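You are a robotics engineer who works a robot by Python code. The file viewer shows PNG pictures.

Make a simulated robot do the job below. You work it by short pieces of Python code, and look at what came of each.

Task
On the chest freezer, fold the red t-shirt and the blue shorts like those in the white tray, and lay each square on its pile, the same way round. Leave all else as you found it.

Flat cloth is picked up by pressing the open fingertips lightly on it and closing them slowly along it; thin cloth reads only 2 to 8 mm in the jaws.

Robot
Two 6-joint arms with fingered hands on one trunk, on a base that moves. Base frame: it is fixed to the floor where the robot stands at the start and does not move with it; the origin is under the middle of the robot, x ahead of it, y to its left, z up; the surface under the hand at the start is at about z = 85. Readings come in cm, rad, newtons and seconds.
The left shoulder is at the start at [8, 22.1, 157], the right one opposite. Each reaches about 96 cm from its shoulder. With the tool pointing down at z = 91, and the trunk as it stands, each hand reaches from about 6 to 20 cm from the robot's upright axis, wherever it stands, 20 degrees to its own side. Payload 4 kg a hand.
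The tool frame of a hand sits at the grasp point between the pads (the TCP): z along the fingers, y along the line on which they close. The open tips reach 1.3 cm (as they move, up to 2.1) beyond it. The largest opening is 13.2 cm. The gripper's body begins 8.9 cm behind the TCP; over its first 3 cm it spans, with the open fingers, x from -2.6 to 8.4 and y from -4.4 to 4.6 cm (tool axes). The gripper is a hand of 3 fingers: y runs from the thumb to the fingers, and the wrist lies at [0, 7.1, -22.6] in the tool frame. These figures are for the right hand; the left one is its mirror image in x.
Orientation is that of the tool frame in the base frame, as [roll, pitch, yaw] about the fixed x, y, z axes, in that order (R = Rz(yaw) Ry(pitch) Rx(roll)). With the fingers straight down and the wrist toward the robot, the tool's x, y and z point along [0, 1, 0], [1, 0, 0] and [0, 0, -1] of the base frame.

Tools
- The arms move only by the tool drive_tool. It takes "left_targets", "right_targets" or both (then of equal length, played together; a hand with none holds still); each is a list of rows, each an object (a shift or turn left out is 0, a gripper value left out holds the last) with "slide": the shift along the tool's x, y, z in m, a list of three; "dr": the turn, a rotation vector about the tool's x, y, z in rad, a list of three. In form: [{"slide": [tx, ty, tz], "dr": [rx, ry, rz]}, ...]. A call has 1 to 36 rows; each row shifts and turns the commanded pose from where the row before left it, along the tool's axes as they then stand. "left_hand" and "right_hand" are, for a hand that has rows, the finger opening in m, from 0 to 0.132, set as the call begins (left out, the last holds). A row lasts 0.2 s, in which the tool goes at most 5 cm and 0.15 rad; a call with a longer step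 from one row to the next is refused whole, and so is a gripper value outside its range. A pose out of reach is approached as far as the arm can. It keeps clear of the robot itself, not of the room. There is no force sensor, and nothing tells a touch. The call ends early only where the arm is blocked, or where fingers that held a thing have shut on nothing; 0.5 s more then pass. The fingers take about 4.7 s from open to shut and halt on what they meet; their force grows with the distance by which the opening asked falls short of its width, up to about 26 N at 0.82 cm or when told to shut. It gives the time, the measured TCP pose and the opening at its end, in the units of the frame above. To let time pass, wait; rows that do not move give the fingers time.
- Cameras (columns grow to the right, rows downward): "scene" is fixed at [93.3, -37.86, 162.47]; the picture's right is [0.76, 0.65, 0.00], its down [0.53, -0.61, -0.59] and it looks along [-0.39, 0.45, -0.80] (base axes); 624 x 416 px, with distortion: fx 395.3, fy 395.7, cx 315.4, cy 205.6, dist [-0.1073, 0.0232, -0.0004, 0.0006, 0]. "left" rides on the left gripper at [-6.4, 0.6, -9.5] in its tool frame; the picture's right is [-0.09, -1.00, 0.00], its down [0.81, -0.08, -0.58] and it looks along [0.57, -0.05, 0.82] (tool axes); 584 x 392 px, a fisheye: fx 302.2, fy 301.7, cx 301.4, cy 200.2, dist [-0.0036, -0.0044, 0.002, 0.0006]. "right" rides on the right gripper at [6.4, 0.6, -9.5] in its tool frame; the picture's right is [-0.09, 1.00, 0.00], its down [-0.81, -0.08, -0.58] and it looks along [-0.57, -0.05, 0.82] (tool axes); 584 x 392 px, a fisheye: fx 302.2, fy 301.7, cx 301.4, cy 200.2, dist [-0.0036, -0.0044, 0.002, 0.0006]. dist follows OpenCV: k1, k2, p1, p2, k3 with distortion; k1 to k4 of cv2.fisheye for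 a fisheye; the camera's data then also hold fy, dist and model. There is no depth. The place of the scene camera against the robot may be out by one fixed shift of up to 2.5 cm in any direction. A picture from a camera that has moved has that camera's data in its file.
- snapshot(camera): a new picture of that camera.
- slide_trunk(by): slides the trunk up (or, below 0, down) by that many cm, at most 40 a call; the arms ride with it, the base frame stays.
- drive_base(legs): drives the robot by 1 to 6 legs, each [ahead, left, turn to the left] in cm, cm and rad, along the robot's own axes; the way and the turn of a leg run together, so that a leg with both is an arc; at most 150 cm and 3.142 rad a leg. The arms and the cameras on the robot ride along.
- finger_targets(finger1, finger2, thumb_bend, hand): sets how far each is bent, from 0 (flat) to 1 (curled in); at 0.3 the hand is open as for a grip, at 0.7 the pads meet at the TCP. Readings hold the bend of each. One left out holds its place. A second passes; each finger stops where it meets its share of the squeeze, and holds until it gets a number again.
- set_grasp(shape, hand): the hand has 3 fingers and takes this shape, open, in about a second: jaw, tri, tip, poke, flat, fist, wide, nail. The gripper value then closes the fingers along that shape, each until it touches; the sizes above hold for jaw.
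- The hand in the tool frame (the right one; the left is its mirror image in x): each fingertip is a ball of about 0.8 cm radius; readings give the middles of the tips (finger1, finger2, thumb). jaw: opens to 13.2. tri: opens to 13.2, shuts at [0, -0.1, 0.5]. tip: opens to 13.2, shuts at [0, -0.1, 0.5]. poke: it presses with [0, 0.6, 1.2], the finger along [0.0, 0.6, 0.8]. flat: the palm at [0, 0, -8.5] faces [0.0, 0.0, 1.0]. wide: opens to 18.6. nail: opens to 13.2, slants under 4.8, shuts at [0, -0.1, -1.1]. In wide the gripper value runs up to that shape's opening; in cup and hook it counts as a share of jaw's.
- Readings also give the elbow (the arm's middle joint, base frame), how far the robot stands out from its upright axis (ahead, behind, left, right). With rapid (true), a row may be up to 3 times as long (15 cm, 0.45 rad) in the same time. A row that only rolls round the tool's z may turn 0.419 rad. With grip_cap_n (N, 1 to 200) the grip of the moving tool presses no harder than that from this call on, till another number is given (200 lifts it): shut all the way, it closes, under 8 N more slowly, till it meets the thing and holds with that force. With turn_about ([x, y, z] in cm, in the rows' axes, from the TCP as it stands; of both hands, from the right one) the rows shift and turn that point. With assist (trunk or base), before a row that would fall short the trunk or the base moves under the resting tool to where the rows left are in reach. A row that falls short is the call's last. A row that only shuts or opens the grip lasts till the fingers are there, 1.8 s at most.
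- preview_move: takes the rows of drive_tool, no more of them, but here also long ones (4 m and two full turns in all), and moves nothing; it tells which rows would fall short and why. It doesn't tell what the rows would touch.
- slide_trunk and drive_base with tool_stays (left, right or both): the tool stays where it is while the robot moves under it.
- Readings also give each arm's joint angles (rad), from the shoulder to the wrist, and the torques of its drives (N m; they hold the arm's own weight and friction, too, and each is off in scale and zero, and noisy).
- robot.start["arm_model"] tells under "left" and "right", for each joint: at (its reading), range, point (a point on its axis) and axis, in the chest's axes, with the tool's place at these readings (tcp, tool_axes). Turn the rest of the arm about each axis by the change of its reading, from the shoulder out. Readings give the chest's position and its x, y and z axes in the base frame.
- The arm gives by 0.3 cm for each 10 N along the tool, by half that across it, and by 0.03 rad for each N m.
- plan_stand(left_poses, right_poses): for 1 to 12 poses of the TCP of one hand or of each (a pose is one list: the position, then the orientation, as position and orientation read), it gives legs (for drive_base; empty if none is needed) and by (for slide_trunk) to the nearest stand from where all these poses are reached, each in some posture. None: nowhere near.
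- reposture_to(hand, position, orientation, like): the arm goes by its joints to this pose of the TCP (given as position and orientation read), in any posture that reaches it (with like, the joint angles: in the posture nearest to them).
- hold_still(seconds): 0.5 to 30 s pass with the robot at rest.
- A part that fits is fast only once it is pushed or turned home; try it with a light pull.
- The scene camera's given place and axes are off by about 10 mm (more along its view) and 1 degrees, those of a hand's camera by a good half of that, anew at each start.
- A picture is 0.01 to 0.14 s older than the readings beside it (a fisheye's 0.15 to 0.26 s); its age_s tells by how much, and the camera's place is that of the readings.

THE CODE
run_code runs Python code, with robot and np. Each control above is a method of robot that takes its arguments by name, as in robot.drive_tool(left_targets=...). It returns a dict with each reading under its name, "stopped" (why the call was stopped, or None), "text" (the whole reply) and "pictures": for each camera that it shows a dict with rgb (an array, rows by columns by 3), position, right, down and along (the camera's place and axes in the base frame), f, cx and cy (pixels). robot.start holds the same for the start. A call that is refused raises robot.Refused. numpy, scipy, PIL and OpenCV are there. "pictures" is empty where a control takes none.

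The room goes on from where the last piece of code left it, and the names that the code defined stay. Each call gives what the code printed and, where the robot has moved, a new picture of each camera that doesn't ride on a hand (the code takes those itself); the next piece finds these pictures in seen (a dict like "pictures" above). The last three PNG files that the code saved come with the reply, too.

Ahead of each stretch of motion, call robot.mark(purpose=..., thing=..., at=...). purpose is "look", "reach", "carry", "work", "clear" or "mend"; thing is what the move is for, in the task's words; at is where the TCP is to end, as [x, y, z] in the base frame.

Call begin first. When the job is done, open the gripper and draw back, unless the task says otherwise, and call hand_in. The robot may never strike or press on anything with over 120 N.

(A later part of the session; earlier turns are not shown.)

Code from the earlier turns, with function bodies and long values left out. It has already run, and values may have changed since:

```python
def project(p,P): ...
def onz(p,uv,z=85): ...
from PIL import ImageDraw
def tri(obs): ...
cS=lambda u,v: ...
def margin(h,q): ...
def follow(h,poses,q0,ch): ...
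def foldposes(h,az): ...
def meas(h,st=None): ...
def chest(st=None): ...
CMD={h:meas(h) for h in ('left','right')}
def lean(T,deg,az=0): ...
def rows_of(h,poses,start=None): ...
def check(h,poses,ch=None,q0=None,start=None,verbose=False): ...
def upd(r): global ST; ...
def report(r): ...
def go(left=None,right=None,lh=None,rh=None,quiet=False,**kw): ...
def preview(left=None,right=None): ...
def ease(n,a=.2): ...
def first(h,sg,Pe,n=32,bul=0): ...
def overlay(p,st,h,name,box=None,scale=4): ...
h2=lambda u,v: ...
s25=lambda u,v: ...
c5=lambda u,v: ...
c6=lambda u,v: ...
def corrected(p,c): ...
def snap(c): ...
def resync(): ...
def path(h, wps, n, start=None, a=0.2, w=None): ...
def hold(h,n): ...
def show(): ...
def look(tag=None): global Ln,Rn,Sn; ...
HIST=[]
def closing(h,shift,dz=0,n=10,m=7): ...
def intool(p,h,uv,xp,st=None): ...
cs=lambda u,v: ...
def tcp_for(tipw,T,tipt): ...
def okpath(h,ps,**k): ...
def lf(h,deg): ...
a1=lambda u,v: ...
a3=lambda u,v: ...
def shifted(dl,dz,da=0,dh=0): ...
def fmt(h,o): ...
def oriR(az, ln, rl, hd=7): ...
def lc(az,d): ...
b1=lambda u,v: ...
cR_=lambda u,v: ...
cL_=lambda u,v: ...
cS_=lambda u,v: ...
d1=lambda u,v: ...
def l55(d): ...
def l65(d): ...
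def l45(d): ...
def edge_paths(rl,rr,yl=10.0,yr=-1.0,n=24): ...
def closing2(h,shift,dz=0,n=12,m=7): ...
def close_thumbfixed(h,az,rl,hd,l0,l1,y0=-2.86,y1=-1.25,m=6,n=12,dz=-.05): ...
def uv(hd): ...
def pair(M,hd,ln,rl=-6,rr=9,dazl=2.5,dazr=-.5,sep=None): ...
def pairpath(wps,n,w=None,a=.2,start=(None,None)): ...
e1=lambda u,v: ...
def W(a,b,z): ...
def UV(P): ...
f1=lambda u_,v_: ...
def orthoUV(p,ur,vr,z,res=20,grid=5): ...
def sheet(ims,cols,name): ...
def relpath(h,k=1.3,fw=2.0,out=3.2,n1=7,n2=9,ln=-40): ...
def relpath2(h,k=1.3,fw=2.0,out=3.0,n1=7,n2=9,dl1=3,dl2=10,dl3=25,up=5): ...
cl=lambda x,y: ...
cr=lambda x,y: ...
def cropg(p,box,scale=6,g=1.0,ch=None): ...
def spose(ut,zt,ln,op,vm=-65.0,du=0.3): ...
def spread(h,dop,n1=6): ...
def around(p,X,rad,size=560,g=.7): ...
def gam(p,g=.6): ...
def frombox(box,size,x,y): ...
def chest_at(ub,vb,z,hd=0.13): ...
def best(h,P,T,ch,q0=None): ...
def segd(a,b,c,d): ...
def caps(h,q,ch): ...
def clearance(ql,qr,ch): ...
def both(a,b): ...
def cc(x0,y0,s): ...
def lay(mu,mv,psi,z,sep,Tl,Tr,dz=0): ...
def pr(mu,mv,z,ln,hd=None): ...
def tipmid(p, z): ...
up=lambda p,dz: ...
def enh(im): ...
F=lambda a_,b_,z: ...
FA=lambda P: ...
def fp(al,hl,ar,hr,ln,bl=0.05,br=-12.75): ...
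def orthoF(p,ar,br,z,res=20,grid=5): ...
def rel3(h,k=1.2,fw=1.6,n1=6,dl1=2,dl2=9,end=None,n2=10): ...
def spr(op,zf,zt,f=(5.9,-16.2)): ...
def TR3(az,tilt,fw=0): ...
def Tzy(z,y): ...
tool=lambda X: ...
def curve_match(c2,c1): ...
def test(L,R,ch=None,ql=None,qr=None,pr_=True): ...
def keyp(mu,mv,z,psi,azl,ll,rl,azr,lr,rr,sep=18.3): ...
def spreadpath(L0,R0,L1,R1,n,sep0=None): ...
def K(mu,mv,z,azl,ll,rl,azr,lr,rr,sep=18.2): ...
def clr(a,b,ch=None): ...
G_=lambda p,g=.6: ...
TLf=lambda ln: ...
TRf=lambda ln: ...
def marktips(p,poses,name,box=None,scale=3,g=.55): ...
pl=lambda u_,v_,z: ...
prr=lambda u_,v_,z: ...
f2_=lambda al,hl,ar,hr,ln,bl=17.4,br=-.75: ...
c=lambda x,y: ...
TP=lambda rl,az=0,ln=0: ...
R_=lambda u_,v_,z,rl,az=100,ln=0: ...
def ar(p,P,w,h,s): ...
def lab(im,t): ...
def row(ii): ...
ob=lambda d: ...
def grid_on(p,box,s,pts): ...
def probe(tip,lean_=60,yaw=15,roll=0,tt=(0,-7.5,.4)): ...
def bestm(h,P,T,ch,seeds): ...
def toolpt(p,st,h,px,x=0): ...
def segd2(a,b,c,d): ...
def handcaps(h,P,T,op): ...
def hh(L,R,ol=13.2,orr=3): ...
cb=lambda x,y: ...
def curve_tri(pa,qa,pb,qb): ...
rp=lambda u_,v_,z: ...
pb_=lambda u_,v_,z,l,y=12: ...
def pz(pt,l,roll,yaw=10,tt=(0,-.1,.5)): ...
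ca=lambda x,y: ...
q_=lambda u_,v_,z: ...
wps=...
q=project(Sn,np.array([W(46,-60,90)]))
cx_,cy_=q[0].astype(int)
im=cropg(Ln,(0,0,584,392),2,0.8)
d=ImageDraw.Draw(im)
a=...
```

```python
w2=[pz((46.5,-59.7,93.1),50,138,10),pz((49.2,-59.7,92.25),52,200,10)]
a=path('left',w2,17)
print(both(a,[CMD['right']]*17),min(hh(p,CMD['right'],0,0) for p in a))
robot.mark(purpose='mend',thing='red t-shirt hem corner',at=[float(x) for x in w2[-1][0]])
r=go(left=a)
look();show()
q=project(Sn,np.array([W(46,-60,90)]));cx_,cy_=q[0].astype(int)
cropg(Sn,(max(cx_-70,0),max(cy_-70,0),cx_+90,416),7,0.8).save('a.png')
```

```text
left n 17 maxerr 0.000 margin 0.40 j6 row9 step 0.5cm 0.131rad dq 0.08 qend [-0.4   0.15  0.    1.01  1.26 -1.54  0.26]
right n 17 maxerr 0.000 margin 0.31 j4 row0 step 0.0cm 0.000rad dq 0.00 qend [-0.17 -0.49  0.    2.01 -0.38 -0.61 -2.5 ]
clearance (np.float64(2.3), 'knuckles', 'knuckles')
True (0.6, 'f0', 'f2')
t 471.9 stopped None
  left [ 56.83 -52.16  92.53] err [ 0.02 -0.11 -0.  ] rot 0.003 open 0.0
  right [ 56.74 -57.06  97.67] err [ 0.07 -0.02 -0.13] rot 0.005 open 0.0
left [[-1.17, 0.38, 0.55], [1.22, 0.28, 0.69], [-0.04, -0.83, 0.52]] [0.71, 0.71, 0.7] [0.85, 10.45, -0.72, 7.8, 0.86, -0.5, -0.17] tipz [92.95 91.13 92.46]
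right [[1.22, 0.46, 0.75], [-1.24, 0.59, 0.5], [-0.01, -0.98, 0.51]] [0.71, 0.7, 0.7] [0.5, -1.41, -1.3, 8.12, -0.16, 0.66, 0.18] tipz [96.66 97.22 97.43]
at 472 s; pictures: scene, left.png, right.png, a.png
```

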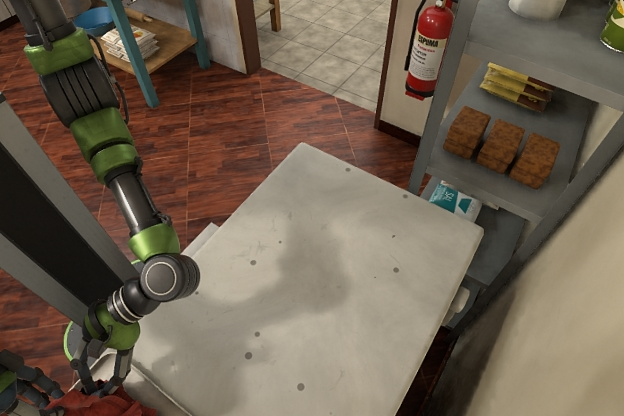

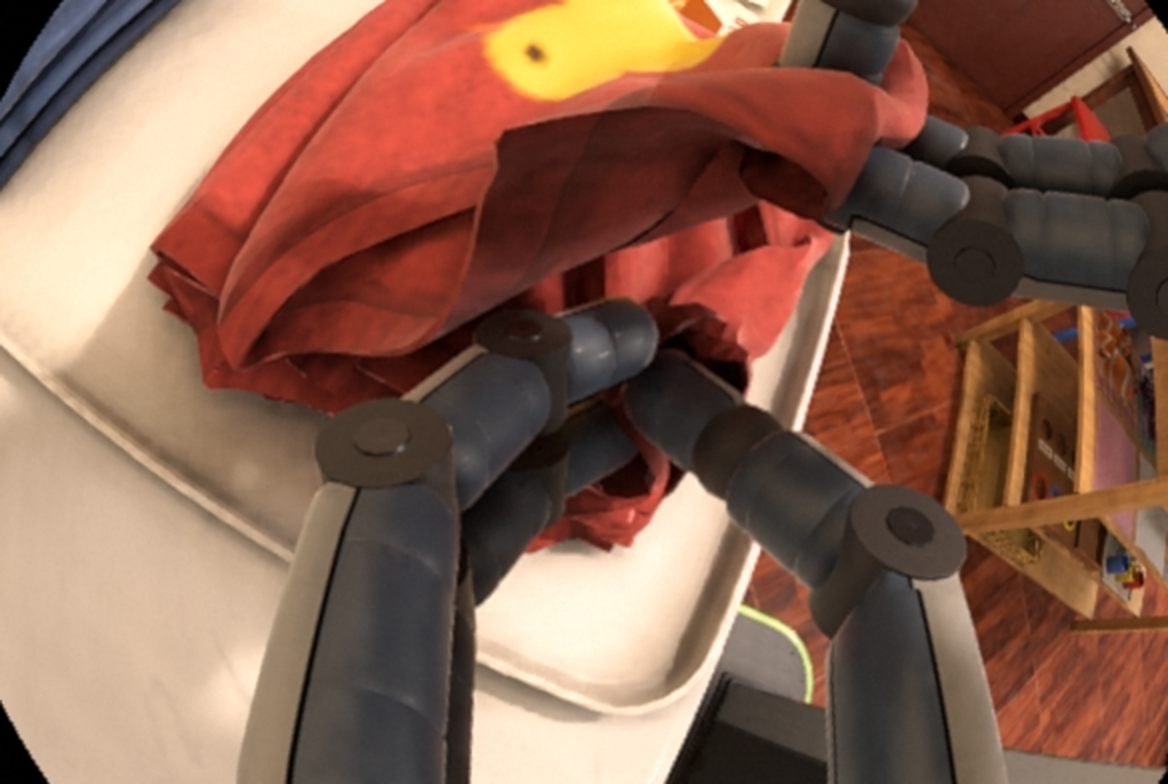

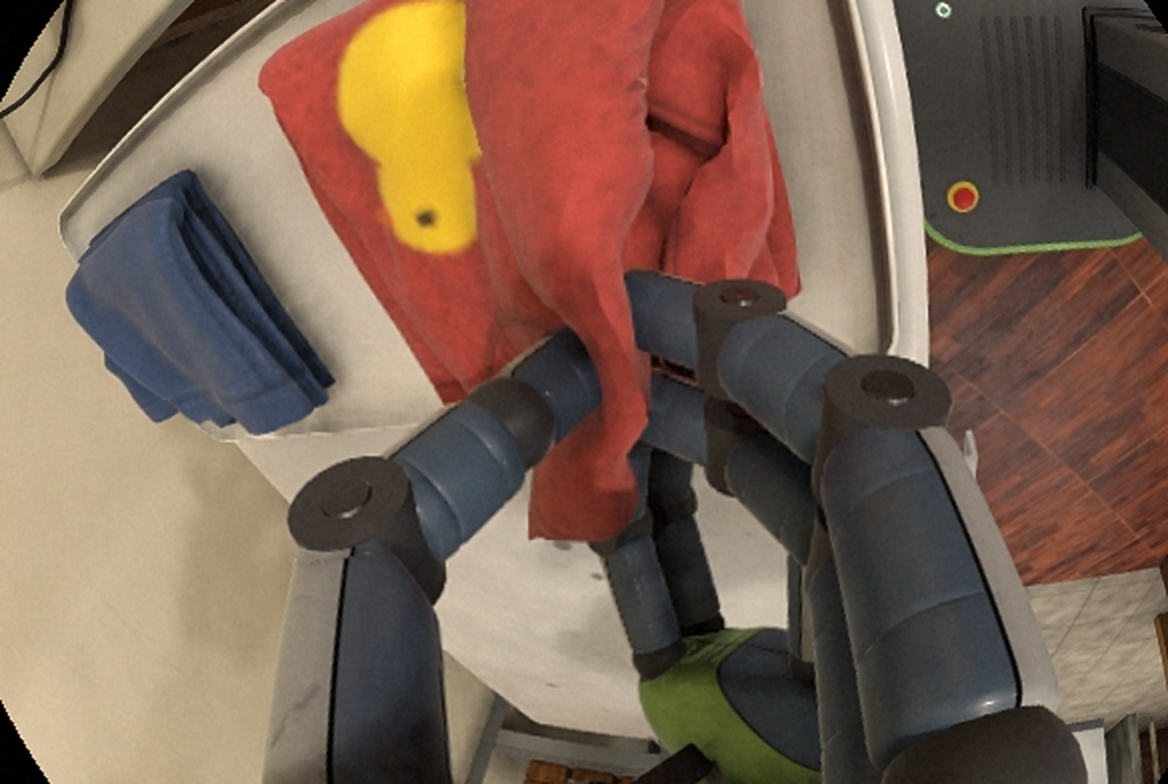

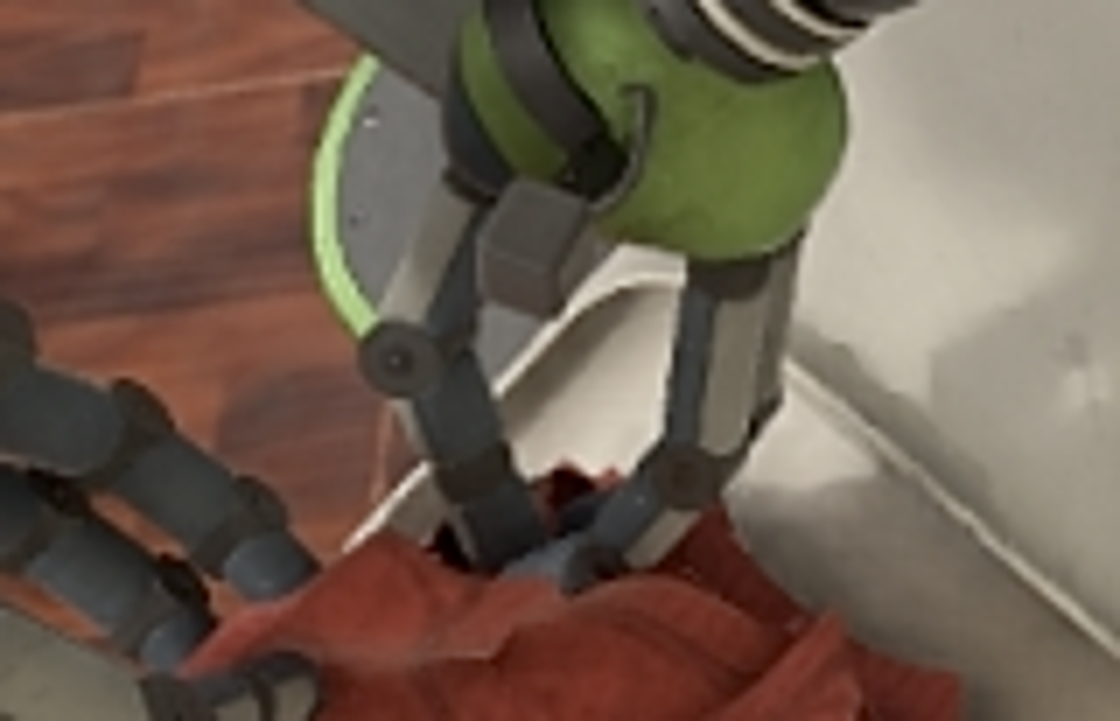

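```python
cropg(Ln,(240,90,440,290),5,0.6).save('a.png')
cropg(Rn,(290,0,450,200),5,0.7).save('b.png')
for nm,px in [('pileedge',(399,140)),('pileedge2',(385,70)),('flapedge',(385,110)),('flapedge2',(380,50)),('flapedge3',(372,10)),('flapin',(335,135)),('flapin2',(362,75))]:
    print(nm,[UV(onz(Rn,px,z)[0]).round(1) for z in (87,90,91.5)])
for nm,px in [('e1',(374,192)),('e2',(380,178)),('e3',(400,152)),('e4',(415,118)),('hemfold',(334,235)),('hemfold2',(340,240))]:
    print(nm,[UV(onz(Ln,px,z)[0]).round(1) for z in (89,90.5,92)])
```

```text
pileedge [array([ 45.6, -59.3,  87. ]), array([ 45.4, -61.1,  90. ]), array([ 45.3, -62. ,  91.5])]
pileedge2 [array([ 45.5, -64.8,  87. ]), array([ 45.3, -65.8,  90. ]), array([ 45.2, -66.3,  91.5])]
flapedge [array([ 46.2, -61.9,  87. ]), array([ 45.9, -63.3,  90. ]), array([ 45.7, -64. ,  91.5])]
flapedge2 [array([ 45.5, -66.2,  87. ]), array([ 45.3, -67. ,  90. ]), array([ 45.2, -67.4,  91.5])]
flapedge3 [array([ 45.4, -68.9,  87. ]), array([ 45.2, -69.3,  90. ]), array([ 45.1, -69.5,  91.5])]
flapin [array([ 50.3, -60.5,  87. ]), array([ 49.3, -62.1,  90. ]), array([ 48.9, -63. ,  91.5])]
flapin2 [array([ 47.1, -64.7,  87. ]), array([ 46.7, -65.7,  90. ]), array([ 46.5, -66.2,  91.5])]
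e1 [array([ 45.2, -63.5,  89. ]), array([ 45.9, -62.6,  90.5]), array([ 46.6, -61.7,  92. ])]
e2 [array([ 45.1, -64.6,  89. ]), array([ 45.8, -63.6,  90.5]), array([ 46.5, -62.5,  92. ])]
e3 [array([ 44.4, -67.2,  89. ]), array([ 45.2, -65.9,  90.5]), array([ 46. , -64.6,  92. ])]
e4 [array([ 44. , -70.7,  89. ]), array([ 44.9, -69. ,  90.5]), array([ 45.7, -67.3,  92. ])]
hemfold [array([ 46.4, -60. ,  89. ]), array([ 47. , -59.5,  90.5]), array([ 47.6, -59. ,  92. ])]
hemfold2 [array([ 46., -60.,  89.]), array([ 46.6, -59.4,  90.5]), array([ 47.2, -58.9,  92. ])]
at 472 s; pictures: a.png, b.png
```

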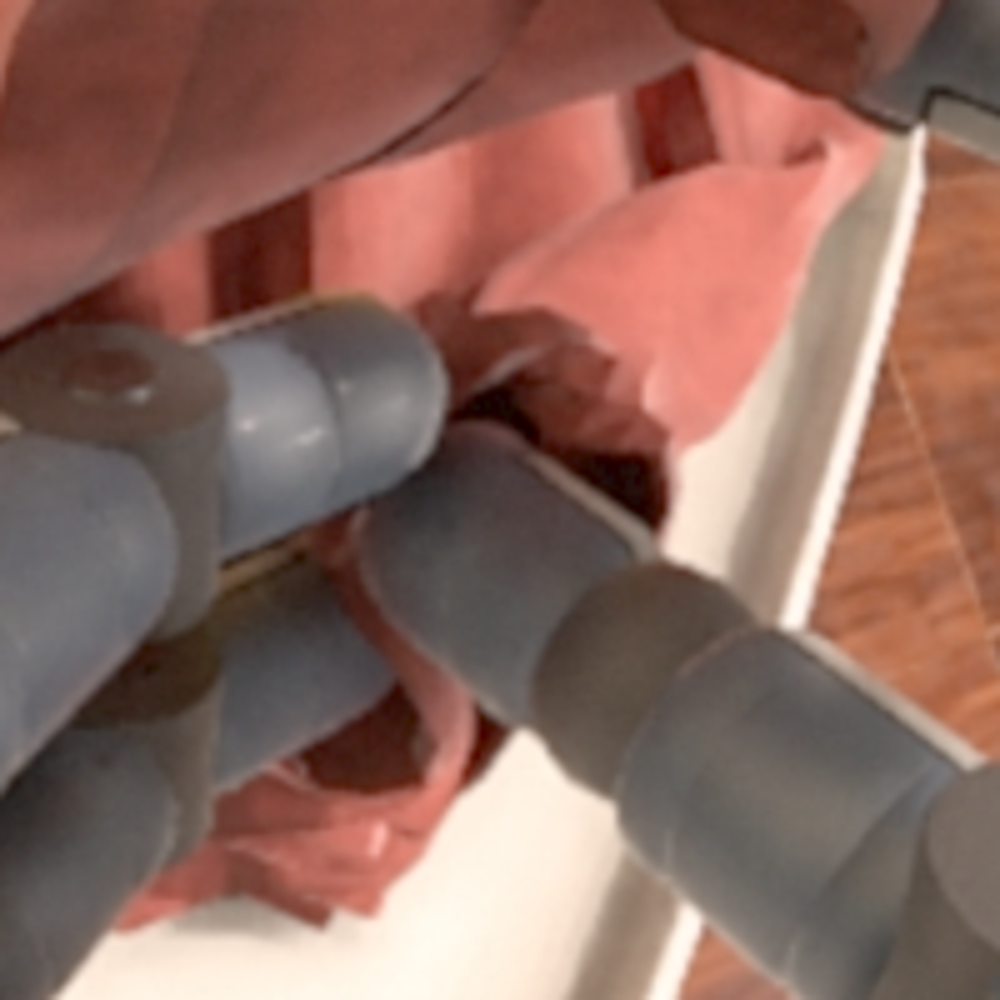

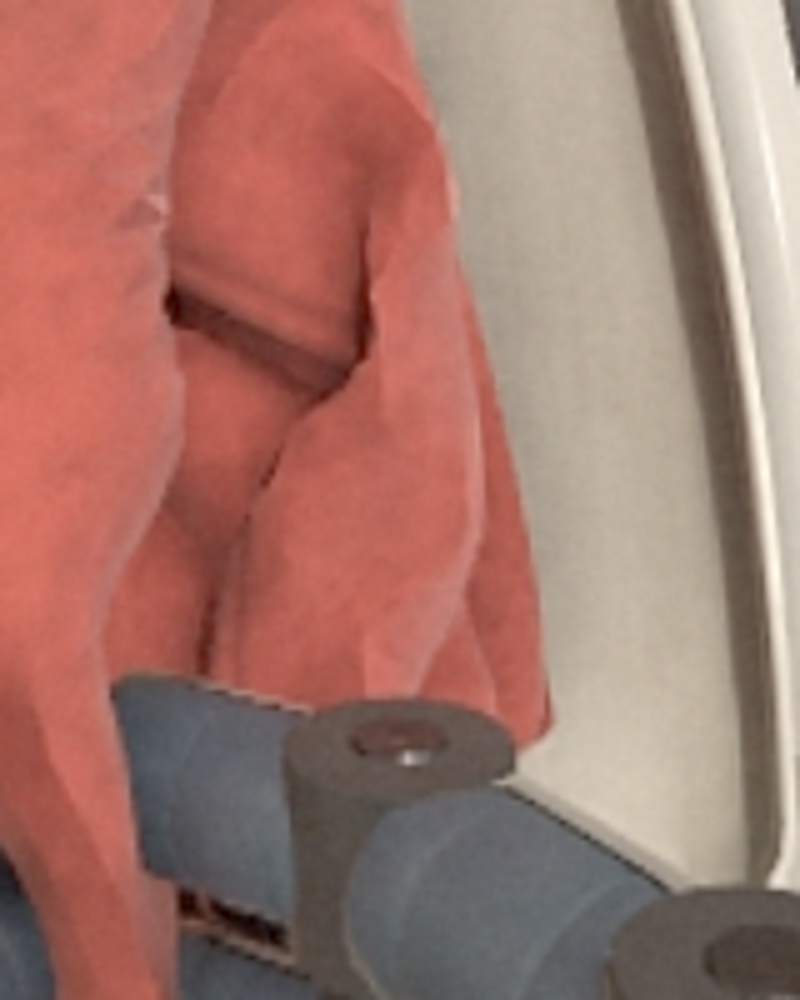

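```python
w3=[pz((49.9,-58.2,92.1),52,210,10)]
a=path('left',w3,5)
print(both(a,[CMD['right']]*5),min(hh(p,CMD['right'],0,0) for p in a))
robot.mark(purpose='mend',thing='red t-shirt hem corner',at=[float(x) for x in w3[-1][0]])
r=go(left=a)
look();show()
cropg(Ln,(200,70,460,300),4,0.6).save('a.png')
cropg(Rn,(290,0,450,200),5,0.7).save('b.png')
```

```text
left n 5 maxerr 0.000 margin 0.46 j6 row2 step 0.4cm 0.044rad dq 0.02 qend [-0.35  0.15  0.    0.98  1.34 -1.54  0.35]
right n 5 maxerr 0.000 margin 0.31 j4 row0 step 0.0cm 0.000rad dq 0.00 qend [-0.17 -0.49  0.    2.01 -0.38 -0.61 -2.5 ]
clearance (np.float64(3.9), 'tips', 'tips')
True (2.9, 'thumb', 'f2')
t 473.3 stopped None
  left [ 57.33 -50.6   92.36] err [ 0.04 -0.14 -0.01] rot 0.004 open 0.0
  right [ 56.73 -57.05  97.68] err [ 0.06 -0.01 -0.12] rot 0.005 open 0.0
left [[-1.17, 0.38, 0.55], [1.22, 0.28, 0.69], [-0.04, -0.83, 0.52]] [0.71, 0.71, 0.7] [0.75, 10.13, -0.58, 7.47, 0.85, -0.53, -0.12] tipz [92.67 90.99 92.39]
right [[1.22, 0.46, 0.75], [-1.24, 0.59, 0.5], [-0.01, -0.98, 0.51]] [0.71, 0.7, 0.7] [0.22, -1.62, -2.09, 8.87, -0.32, 0.72, 0.2] tipz [96.67 97.23 97.44]
at 473 s; pictures: scene, right.png, a.png, b.png
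```

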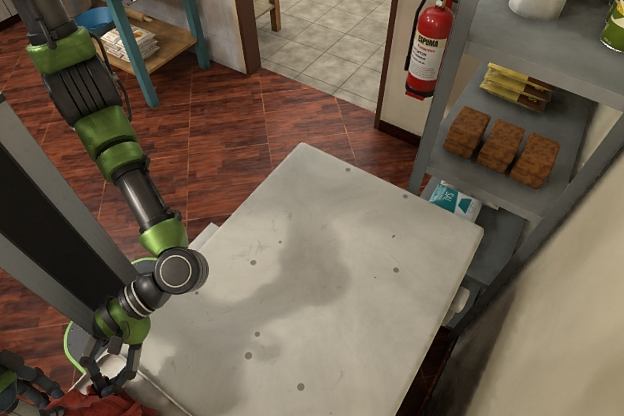

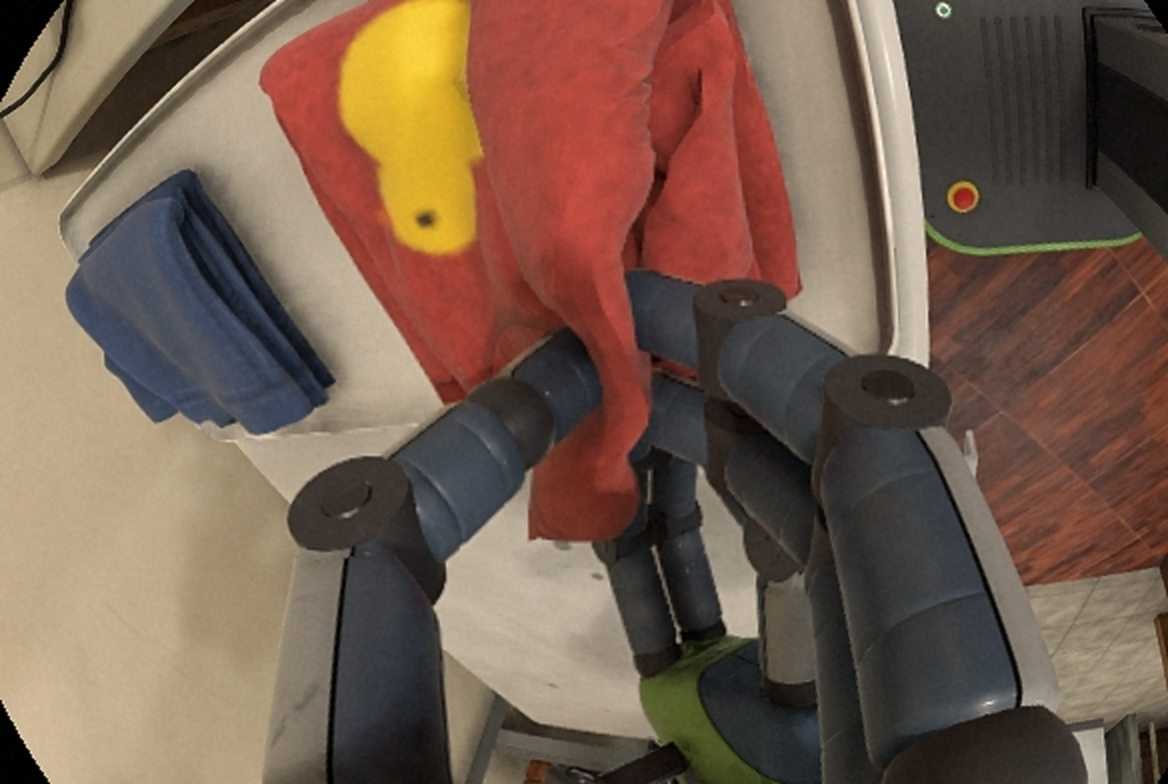

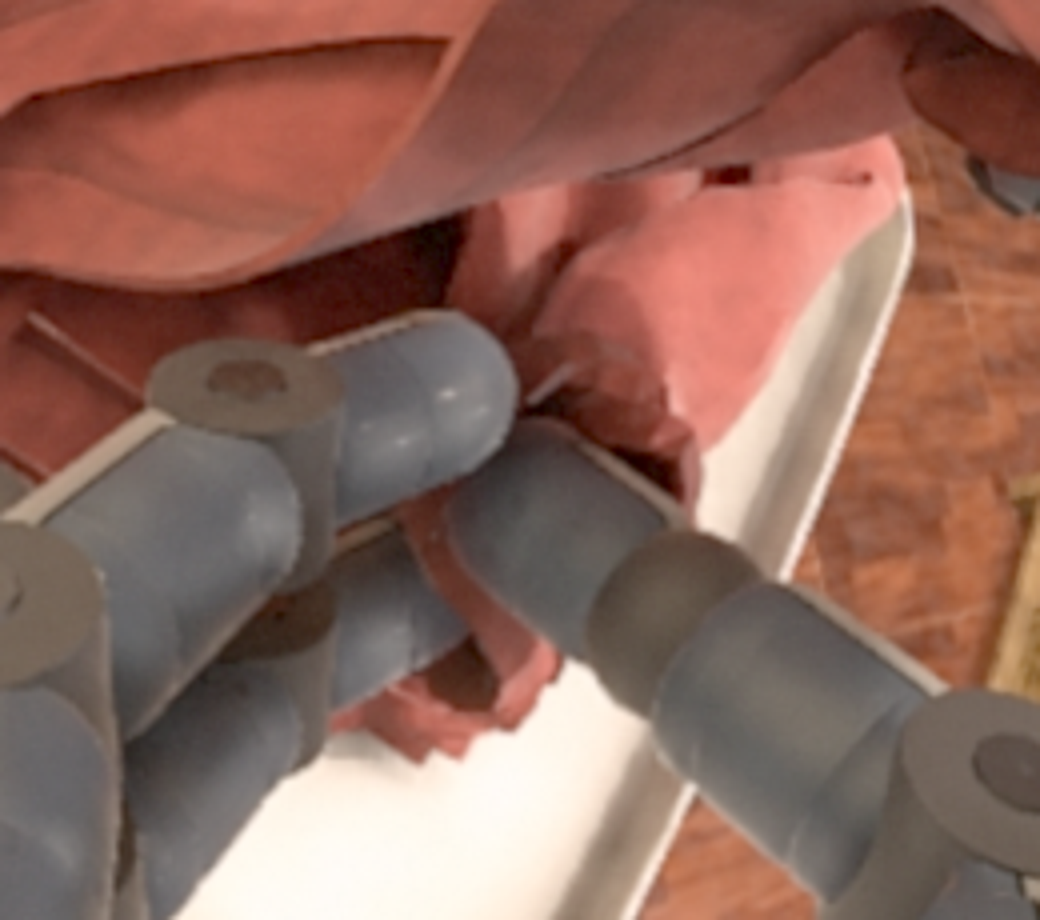

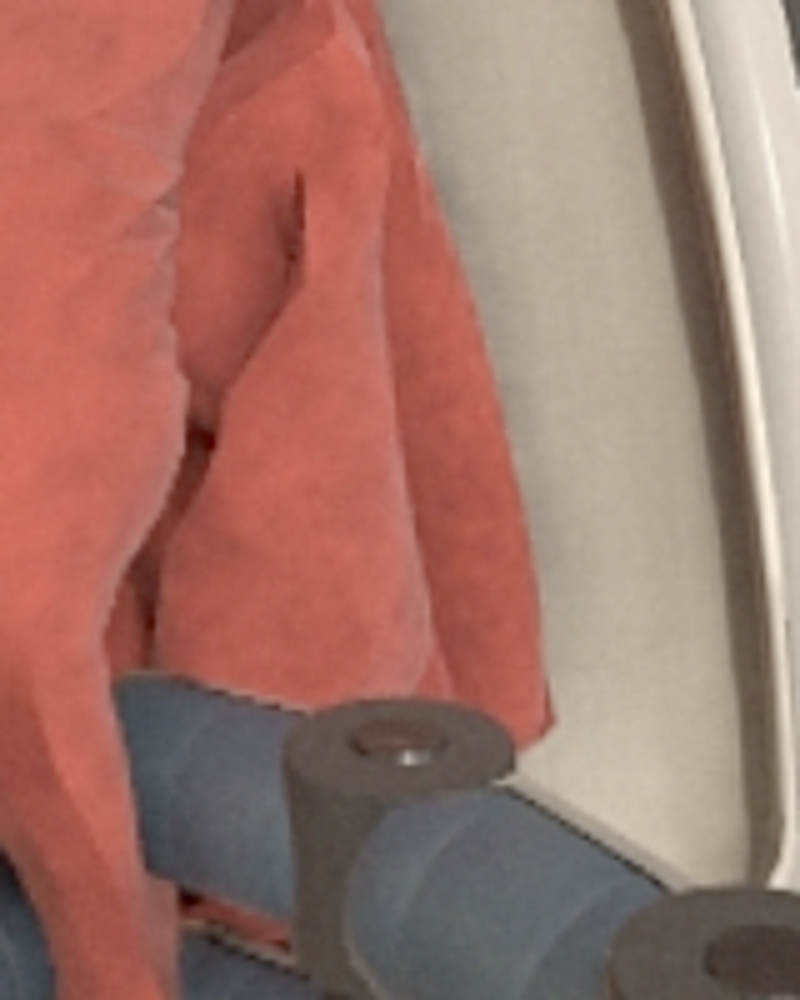

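```python
pts=[(50.0,-58.2,92.15),(50.45,-58.2,92.2),(50.9,-58.1,92.25),(51.2,-57.6,92.5),(51.3,-56.6,93.1),(51.3,-55.2,94.0),(51.1,-53.6,95.0),(50.8,-52.3,95.9),(50.6,-51.6,96.4)]
rl=[210,210,210,210,208,205,201,198,196]
a=[pz(p,52,r_,10) for p,r_ in zip(pts,rl)]
print(both(a,[CMD['right']]*len(a)),min(hh(p,CMD['right'],2.4,0) for p in a))
robot.mark(purpose='clear',thing='red t-shirt hem corner',at=[float(x) for x in a[-1][0]])
r=go(left=a,lh=2.4)
look();show()
cropg(Ln,(180,40,460,300),4,0.6).save('a.png')
q=project(Sn,np.array([W(46,-60,90)]));cx_,cy_=q[0].astype(int)
cropg(Sn,(max(cx_-70,0),max(cy_-70,0),cx_+90,416),7,0.8).save('b.png')
```

```text
left n 9 maxerr 0.000 margin 0.21 j6 row8 step 1.9cm 0.070rad dq 0.08 qend [-0.2   0.06  0.    1.27  1.15 -1.79  0.29]
right n 9 maxerr 0.000 margin 0.31 j4 row0 step 0.0cm 0.000rad dq 0.00 qend [-0.17 -0.49  0.    2.01 -0.38 -0.61 -2.5 ]
clearance (np.float64(5.0), 'tips', 'tips')
True (3.1, 'thumb', 'f2')
t 475.7 stopped None
  left [ 57.13 -43.87  96.75] err [ 0.03 -0.04  0.06] rot 0.003 open 2.52
  right [ 56.73 -57.04  97.68] err [ 0.06 -0.   -0.12] rot 0.005 open 0.0
left [[-1.21, 1.97, 0.44], [1.19, 2.04, 0.43], [0.03, -2.22, 0.46]] [0.63, 0.63, 0.62] [-0.41, 8.51, -0.51, 8.44, 0.68, -0.4, -0.17] tipz [96.97 95.15 96.92]
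right [[1.22, 0.46, 0.75], [-1.24, 0.59, 0.5], [-0.01, -0.98, 0.51]] [0.71, 0.7, 0.7] [0.1, -1.3, -1.28, 8.41, -0.2, 0.72, 0.14] tipz [96.67 97.23 97.44]
at 476 s; pictures: scene, right.png, a.png, b.png
```

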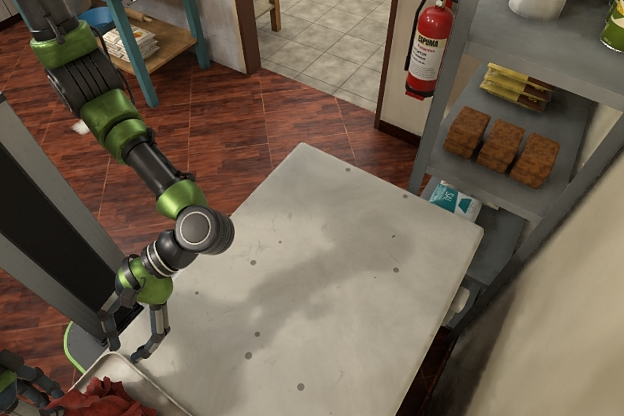

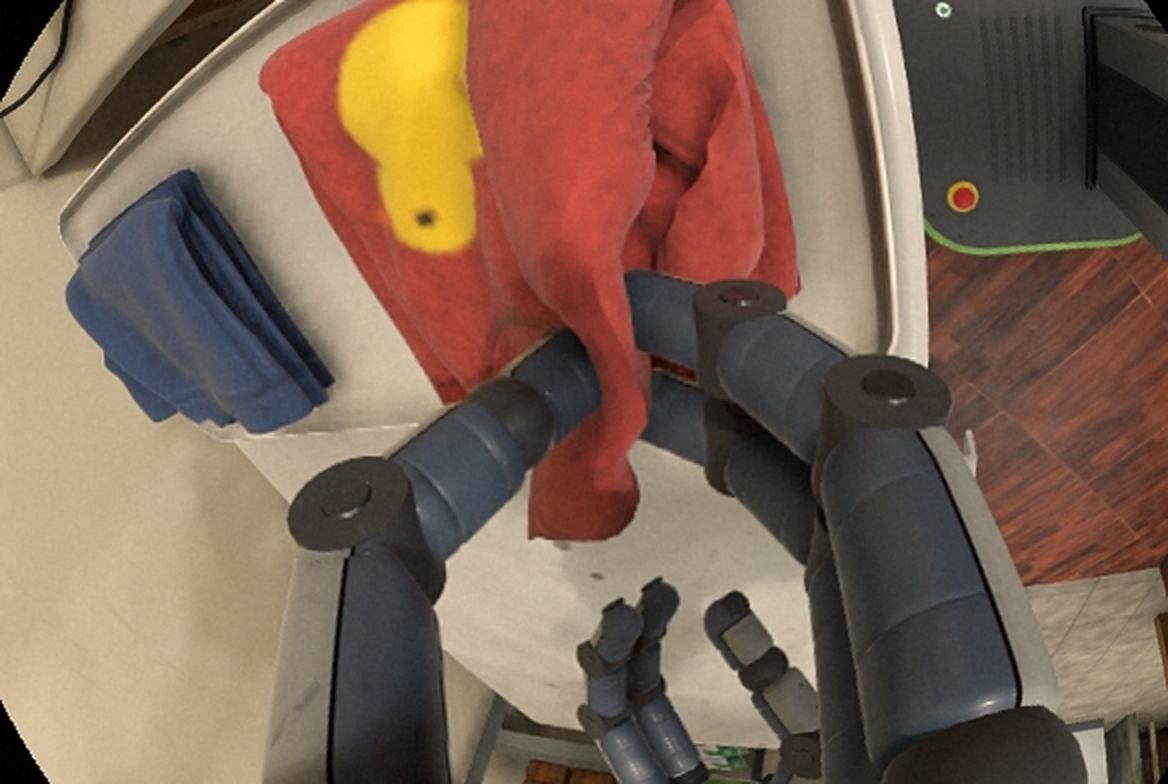

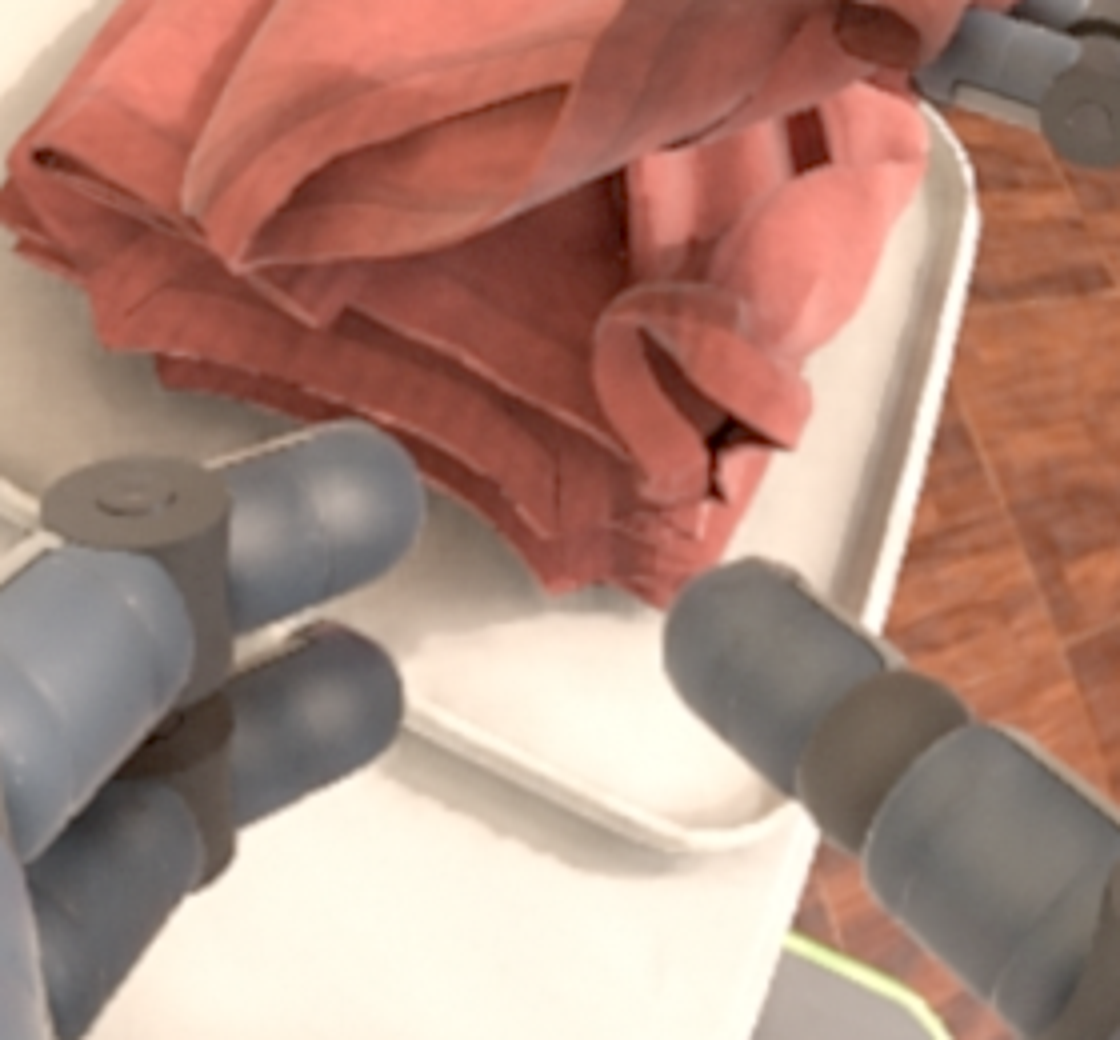

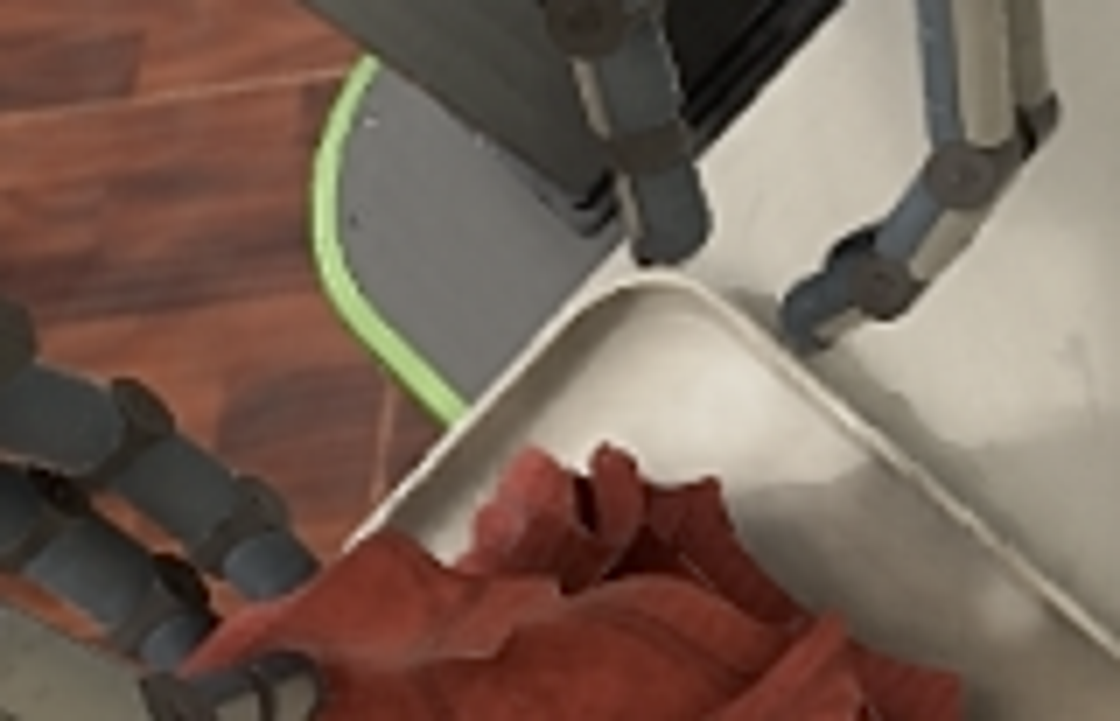

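```python
cropg(Sn,(75,365,135,410),18,0.6).save('a.png')
cropg(Ln,(310,85,410,185),10,0.7).save('b.png')
def ep(pA,pxA,pB,zs=(89,90,91,92,93,94)):
    for z in zs:
        X=onz(pA,pxA,z)[0];print('  ',UV(X).round(1),project(pB,X[None])[0].round(1),((project(pB,X[None])[0]-[75,365])*18).round())
for nm,px in [('tip',(378.75,152)),('tip2',(382.5,138.75)),('apex',(340,121)),('fold',(356,164))]:
    print(nm);ep(Ln,px,Sn)
```

```text
tip
   [ 45.6 -60.7  89. ] [ 87.5 387.2] [226. 399.]
   [ 46. -60.  90.] [ 89.4 383.8] [258. 338.]
   [ 46.4 -59.2  91. ] [ 91.2 380.2] [292. 274.]
   [ 46.8 -58.5  92. ] [ 93.1 376.7] [326. 210.]
   [ 47.2 -57.7  93. ] [ 95. 373.] [361. 144.]
   [ 47.5 -57.   94. ] [ 97.  369.3] [396.  77.]
tip2
   [ 45.6 -62.1  89. ] [ 81.9 393.8] [124. 518.]
   [ 46.  -61.2  90. ] [ 83.9 390. ] [161. 451.]
   [ 46.4 -60.4  91. ] [ 86.1 386.2] [199. 382.]
   [ 46.8 -59.6  92. ] [ 88.2 382.3] [238. 311.]
   [ 47.2 -58.8  93. ] [ 90.4 378.3] [278. 240.]
   [ 47.6 -58.   94. ] [ 92.7 374.2] [319. 166.]
apex
   [ 49.4 -61.4  89. ] [ 98.2 404.1] [418. 704.]
   [ 49.6 -60.6  90. ] [ 99.6 399.9] [442. 627.]
   [ 49.8 -59.9  91. ] [101.  395.5] [467. 549.]
   [ 49.9 -59.1  92. ] [102.4 391. ] [493. 469.]
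   [ 50.1 -58.3  93. ] [103.8 386.5] [519. 387.]
   [ 50.3 -57.5  94. ] [105.3 381.9] [545. 304.]
fold
   [ 47.  -58.7  89. ] [101.2 382.5] [471. 315.]
   [ 47.3 -58.   90. ] [102.4 379.3] [493. 257.]
   [ 47.6 -57.4  91. ] [103.6 376. ] [515. 198.]
   [ 48.  -56.8  92. ] [104.9 372.6] [538. 137.]
   [ 48.3 -56.2  93. ] [106.2 369.2] [561.  75.]
   [ 48.6 -55.5  94. ] [107.5 365.7] [585.  12.]
at 476 s; pictures: a.png, b.png
```

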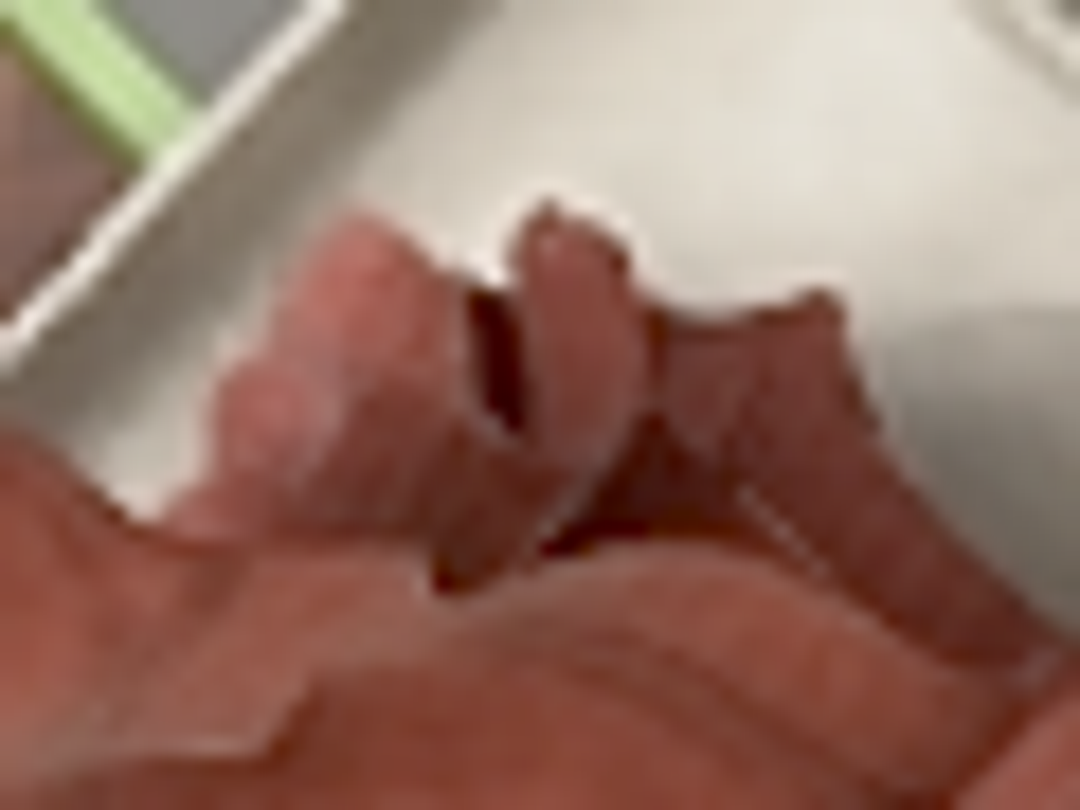

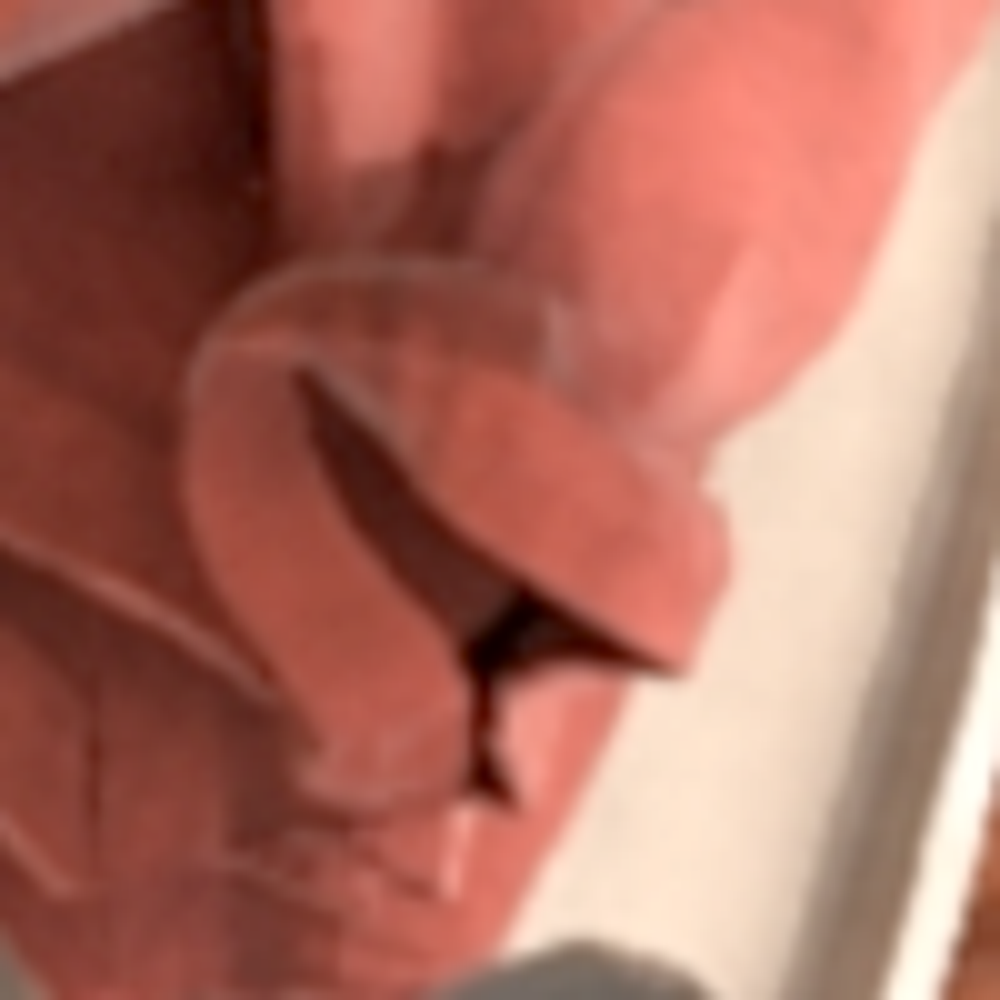

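```python
L1=HIST[-3][1];L2=HIST[-2][1];L3=HIST[-1][1]
print([h[0]['clock'] for h in HIST[-4:]])
def gridcrop(p,box,s,g=.6,step=20):
    im=cropg(p,box,s,g);d=ImageDraw.Draw(im,'RGBA')
    for x in range((box[0]//step+1)*step,box[2],step):
        d.line([((x-box[0]+.5)*s,0),((x-box[0]+.5)*s,im.height)],fill=(0,255,255,60));d.text(((x-box[0]+.5)*s+2,2),str(x),fill=(255,255,0))
    for y in range((box[1]//step+1)*step,box[3],step):
        d.line([(0,(y-box[1]+.5)*s),(im.width,(y-box[1]+.5)*s)],fill=(0,255,255,60));d.text((2,(y-box[1]+.5)*s+2),str(y),fill=(255,255,0))
    return im
gridcrop(L1,(60,10,470,230),3).save('a.png');gridcrop(L3,(160,0,460,200),4).save('b.png')
```

```text
[468.1, 471.9, 473.3, 475.7]
at 476 s; pictures: a.png, b.png
```

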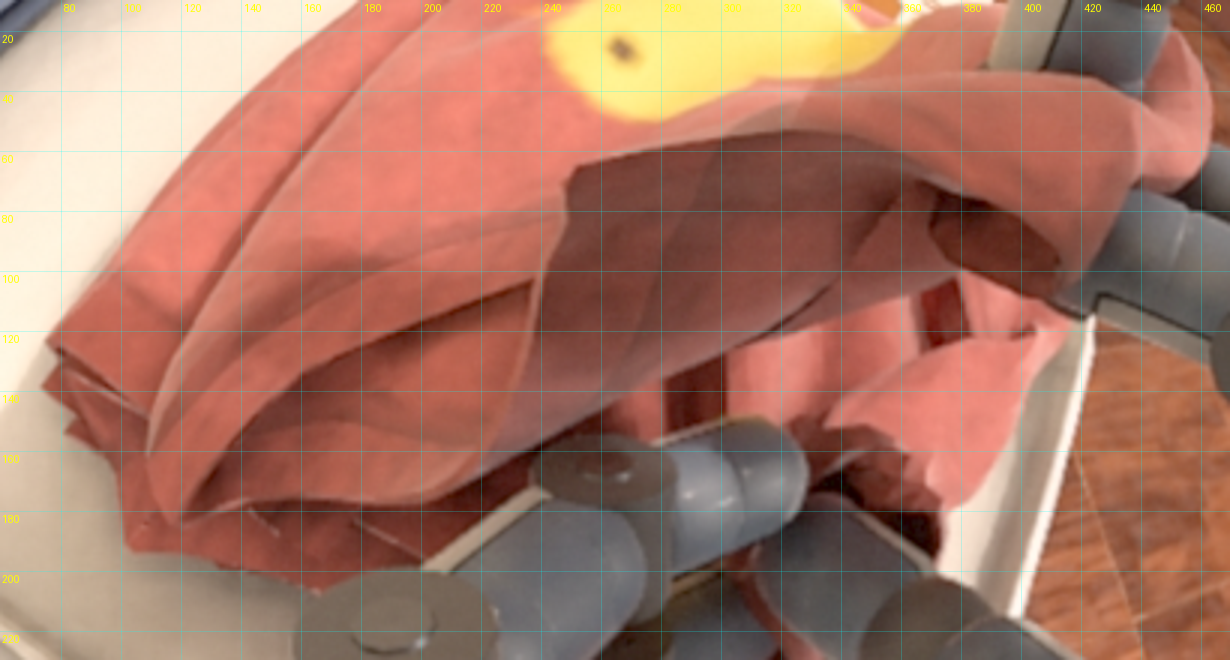

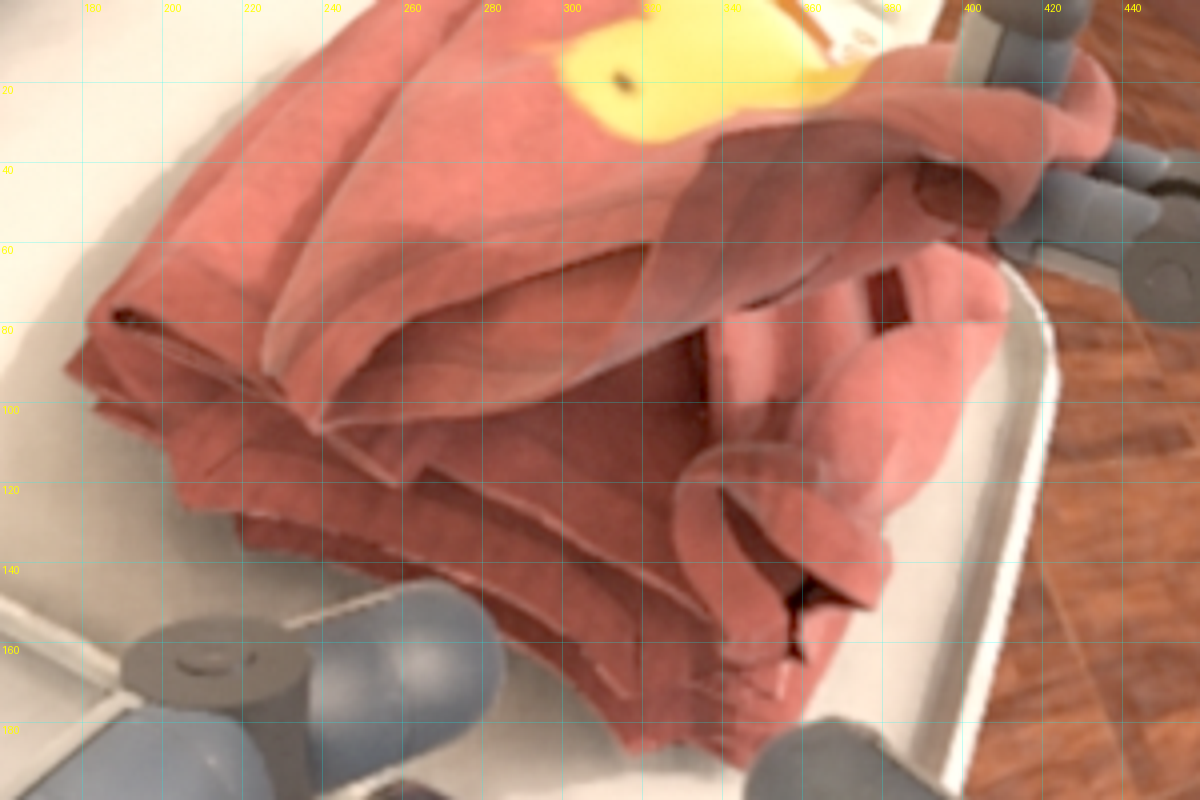

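```python
for nm,a_,b_ in [('neckpt',(119,184),(238.5,108)),('collar tip',(248.5,66),(337.5,35)),('collar inner',(236,103),(321.5,60.5)),('junction',(216,166),(308,92)),('dark line a',(303,125),(345,77)),('dark line b',(335,105),(366,64)),('duck eye',(266,26),(315,19.5)),('far flap corner',(177,184),(266,116)),('hem pt',(152,188),(258,121)),('shoulder',(412,100),(409,56)),('far corner',(76,123),(181,80))]:
    X,e=tri([(L1,a_),(L3,b_)]);print(nm,UV(X).round(1),e)
```

```text
neckpt [ 55.8 -56.4  92. ] [0.2, 0.1]
collar tip [ 52.8 -58.9  98.2] [2.9, 1.2]
collar inner [ 53.  -59.5  95.6] [5.2, 2.7]
junction [ 52.7 -58.2  94.1] [1.9, 1.1]
dark line a [ 50.9 -62.2  92.6] [0.5, 0.3]
dark line b [ 50.3 -62.7  94.2] [1.4, 0.8]
duck eye [ 54.8 -65.7  93.1] [0.5, 0.3]
far flap corner [ 54.3 -58.1  89.9] [0.4, 0.3]
hem pt [ 54.8 -57.1  90.7] [5.4, 3.5]
shoulder [ 48.4 -63.2  96.4] [0.8, 0.4]
far corner [ 61.3 -58.2  89. ] [2.0, 1.4]
at 476 s; pictures: none, as the robot has not moved
```

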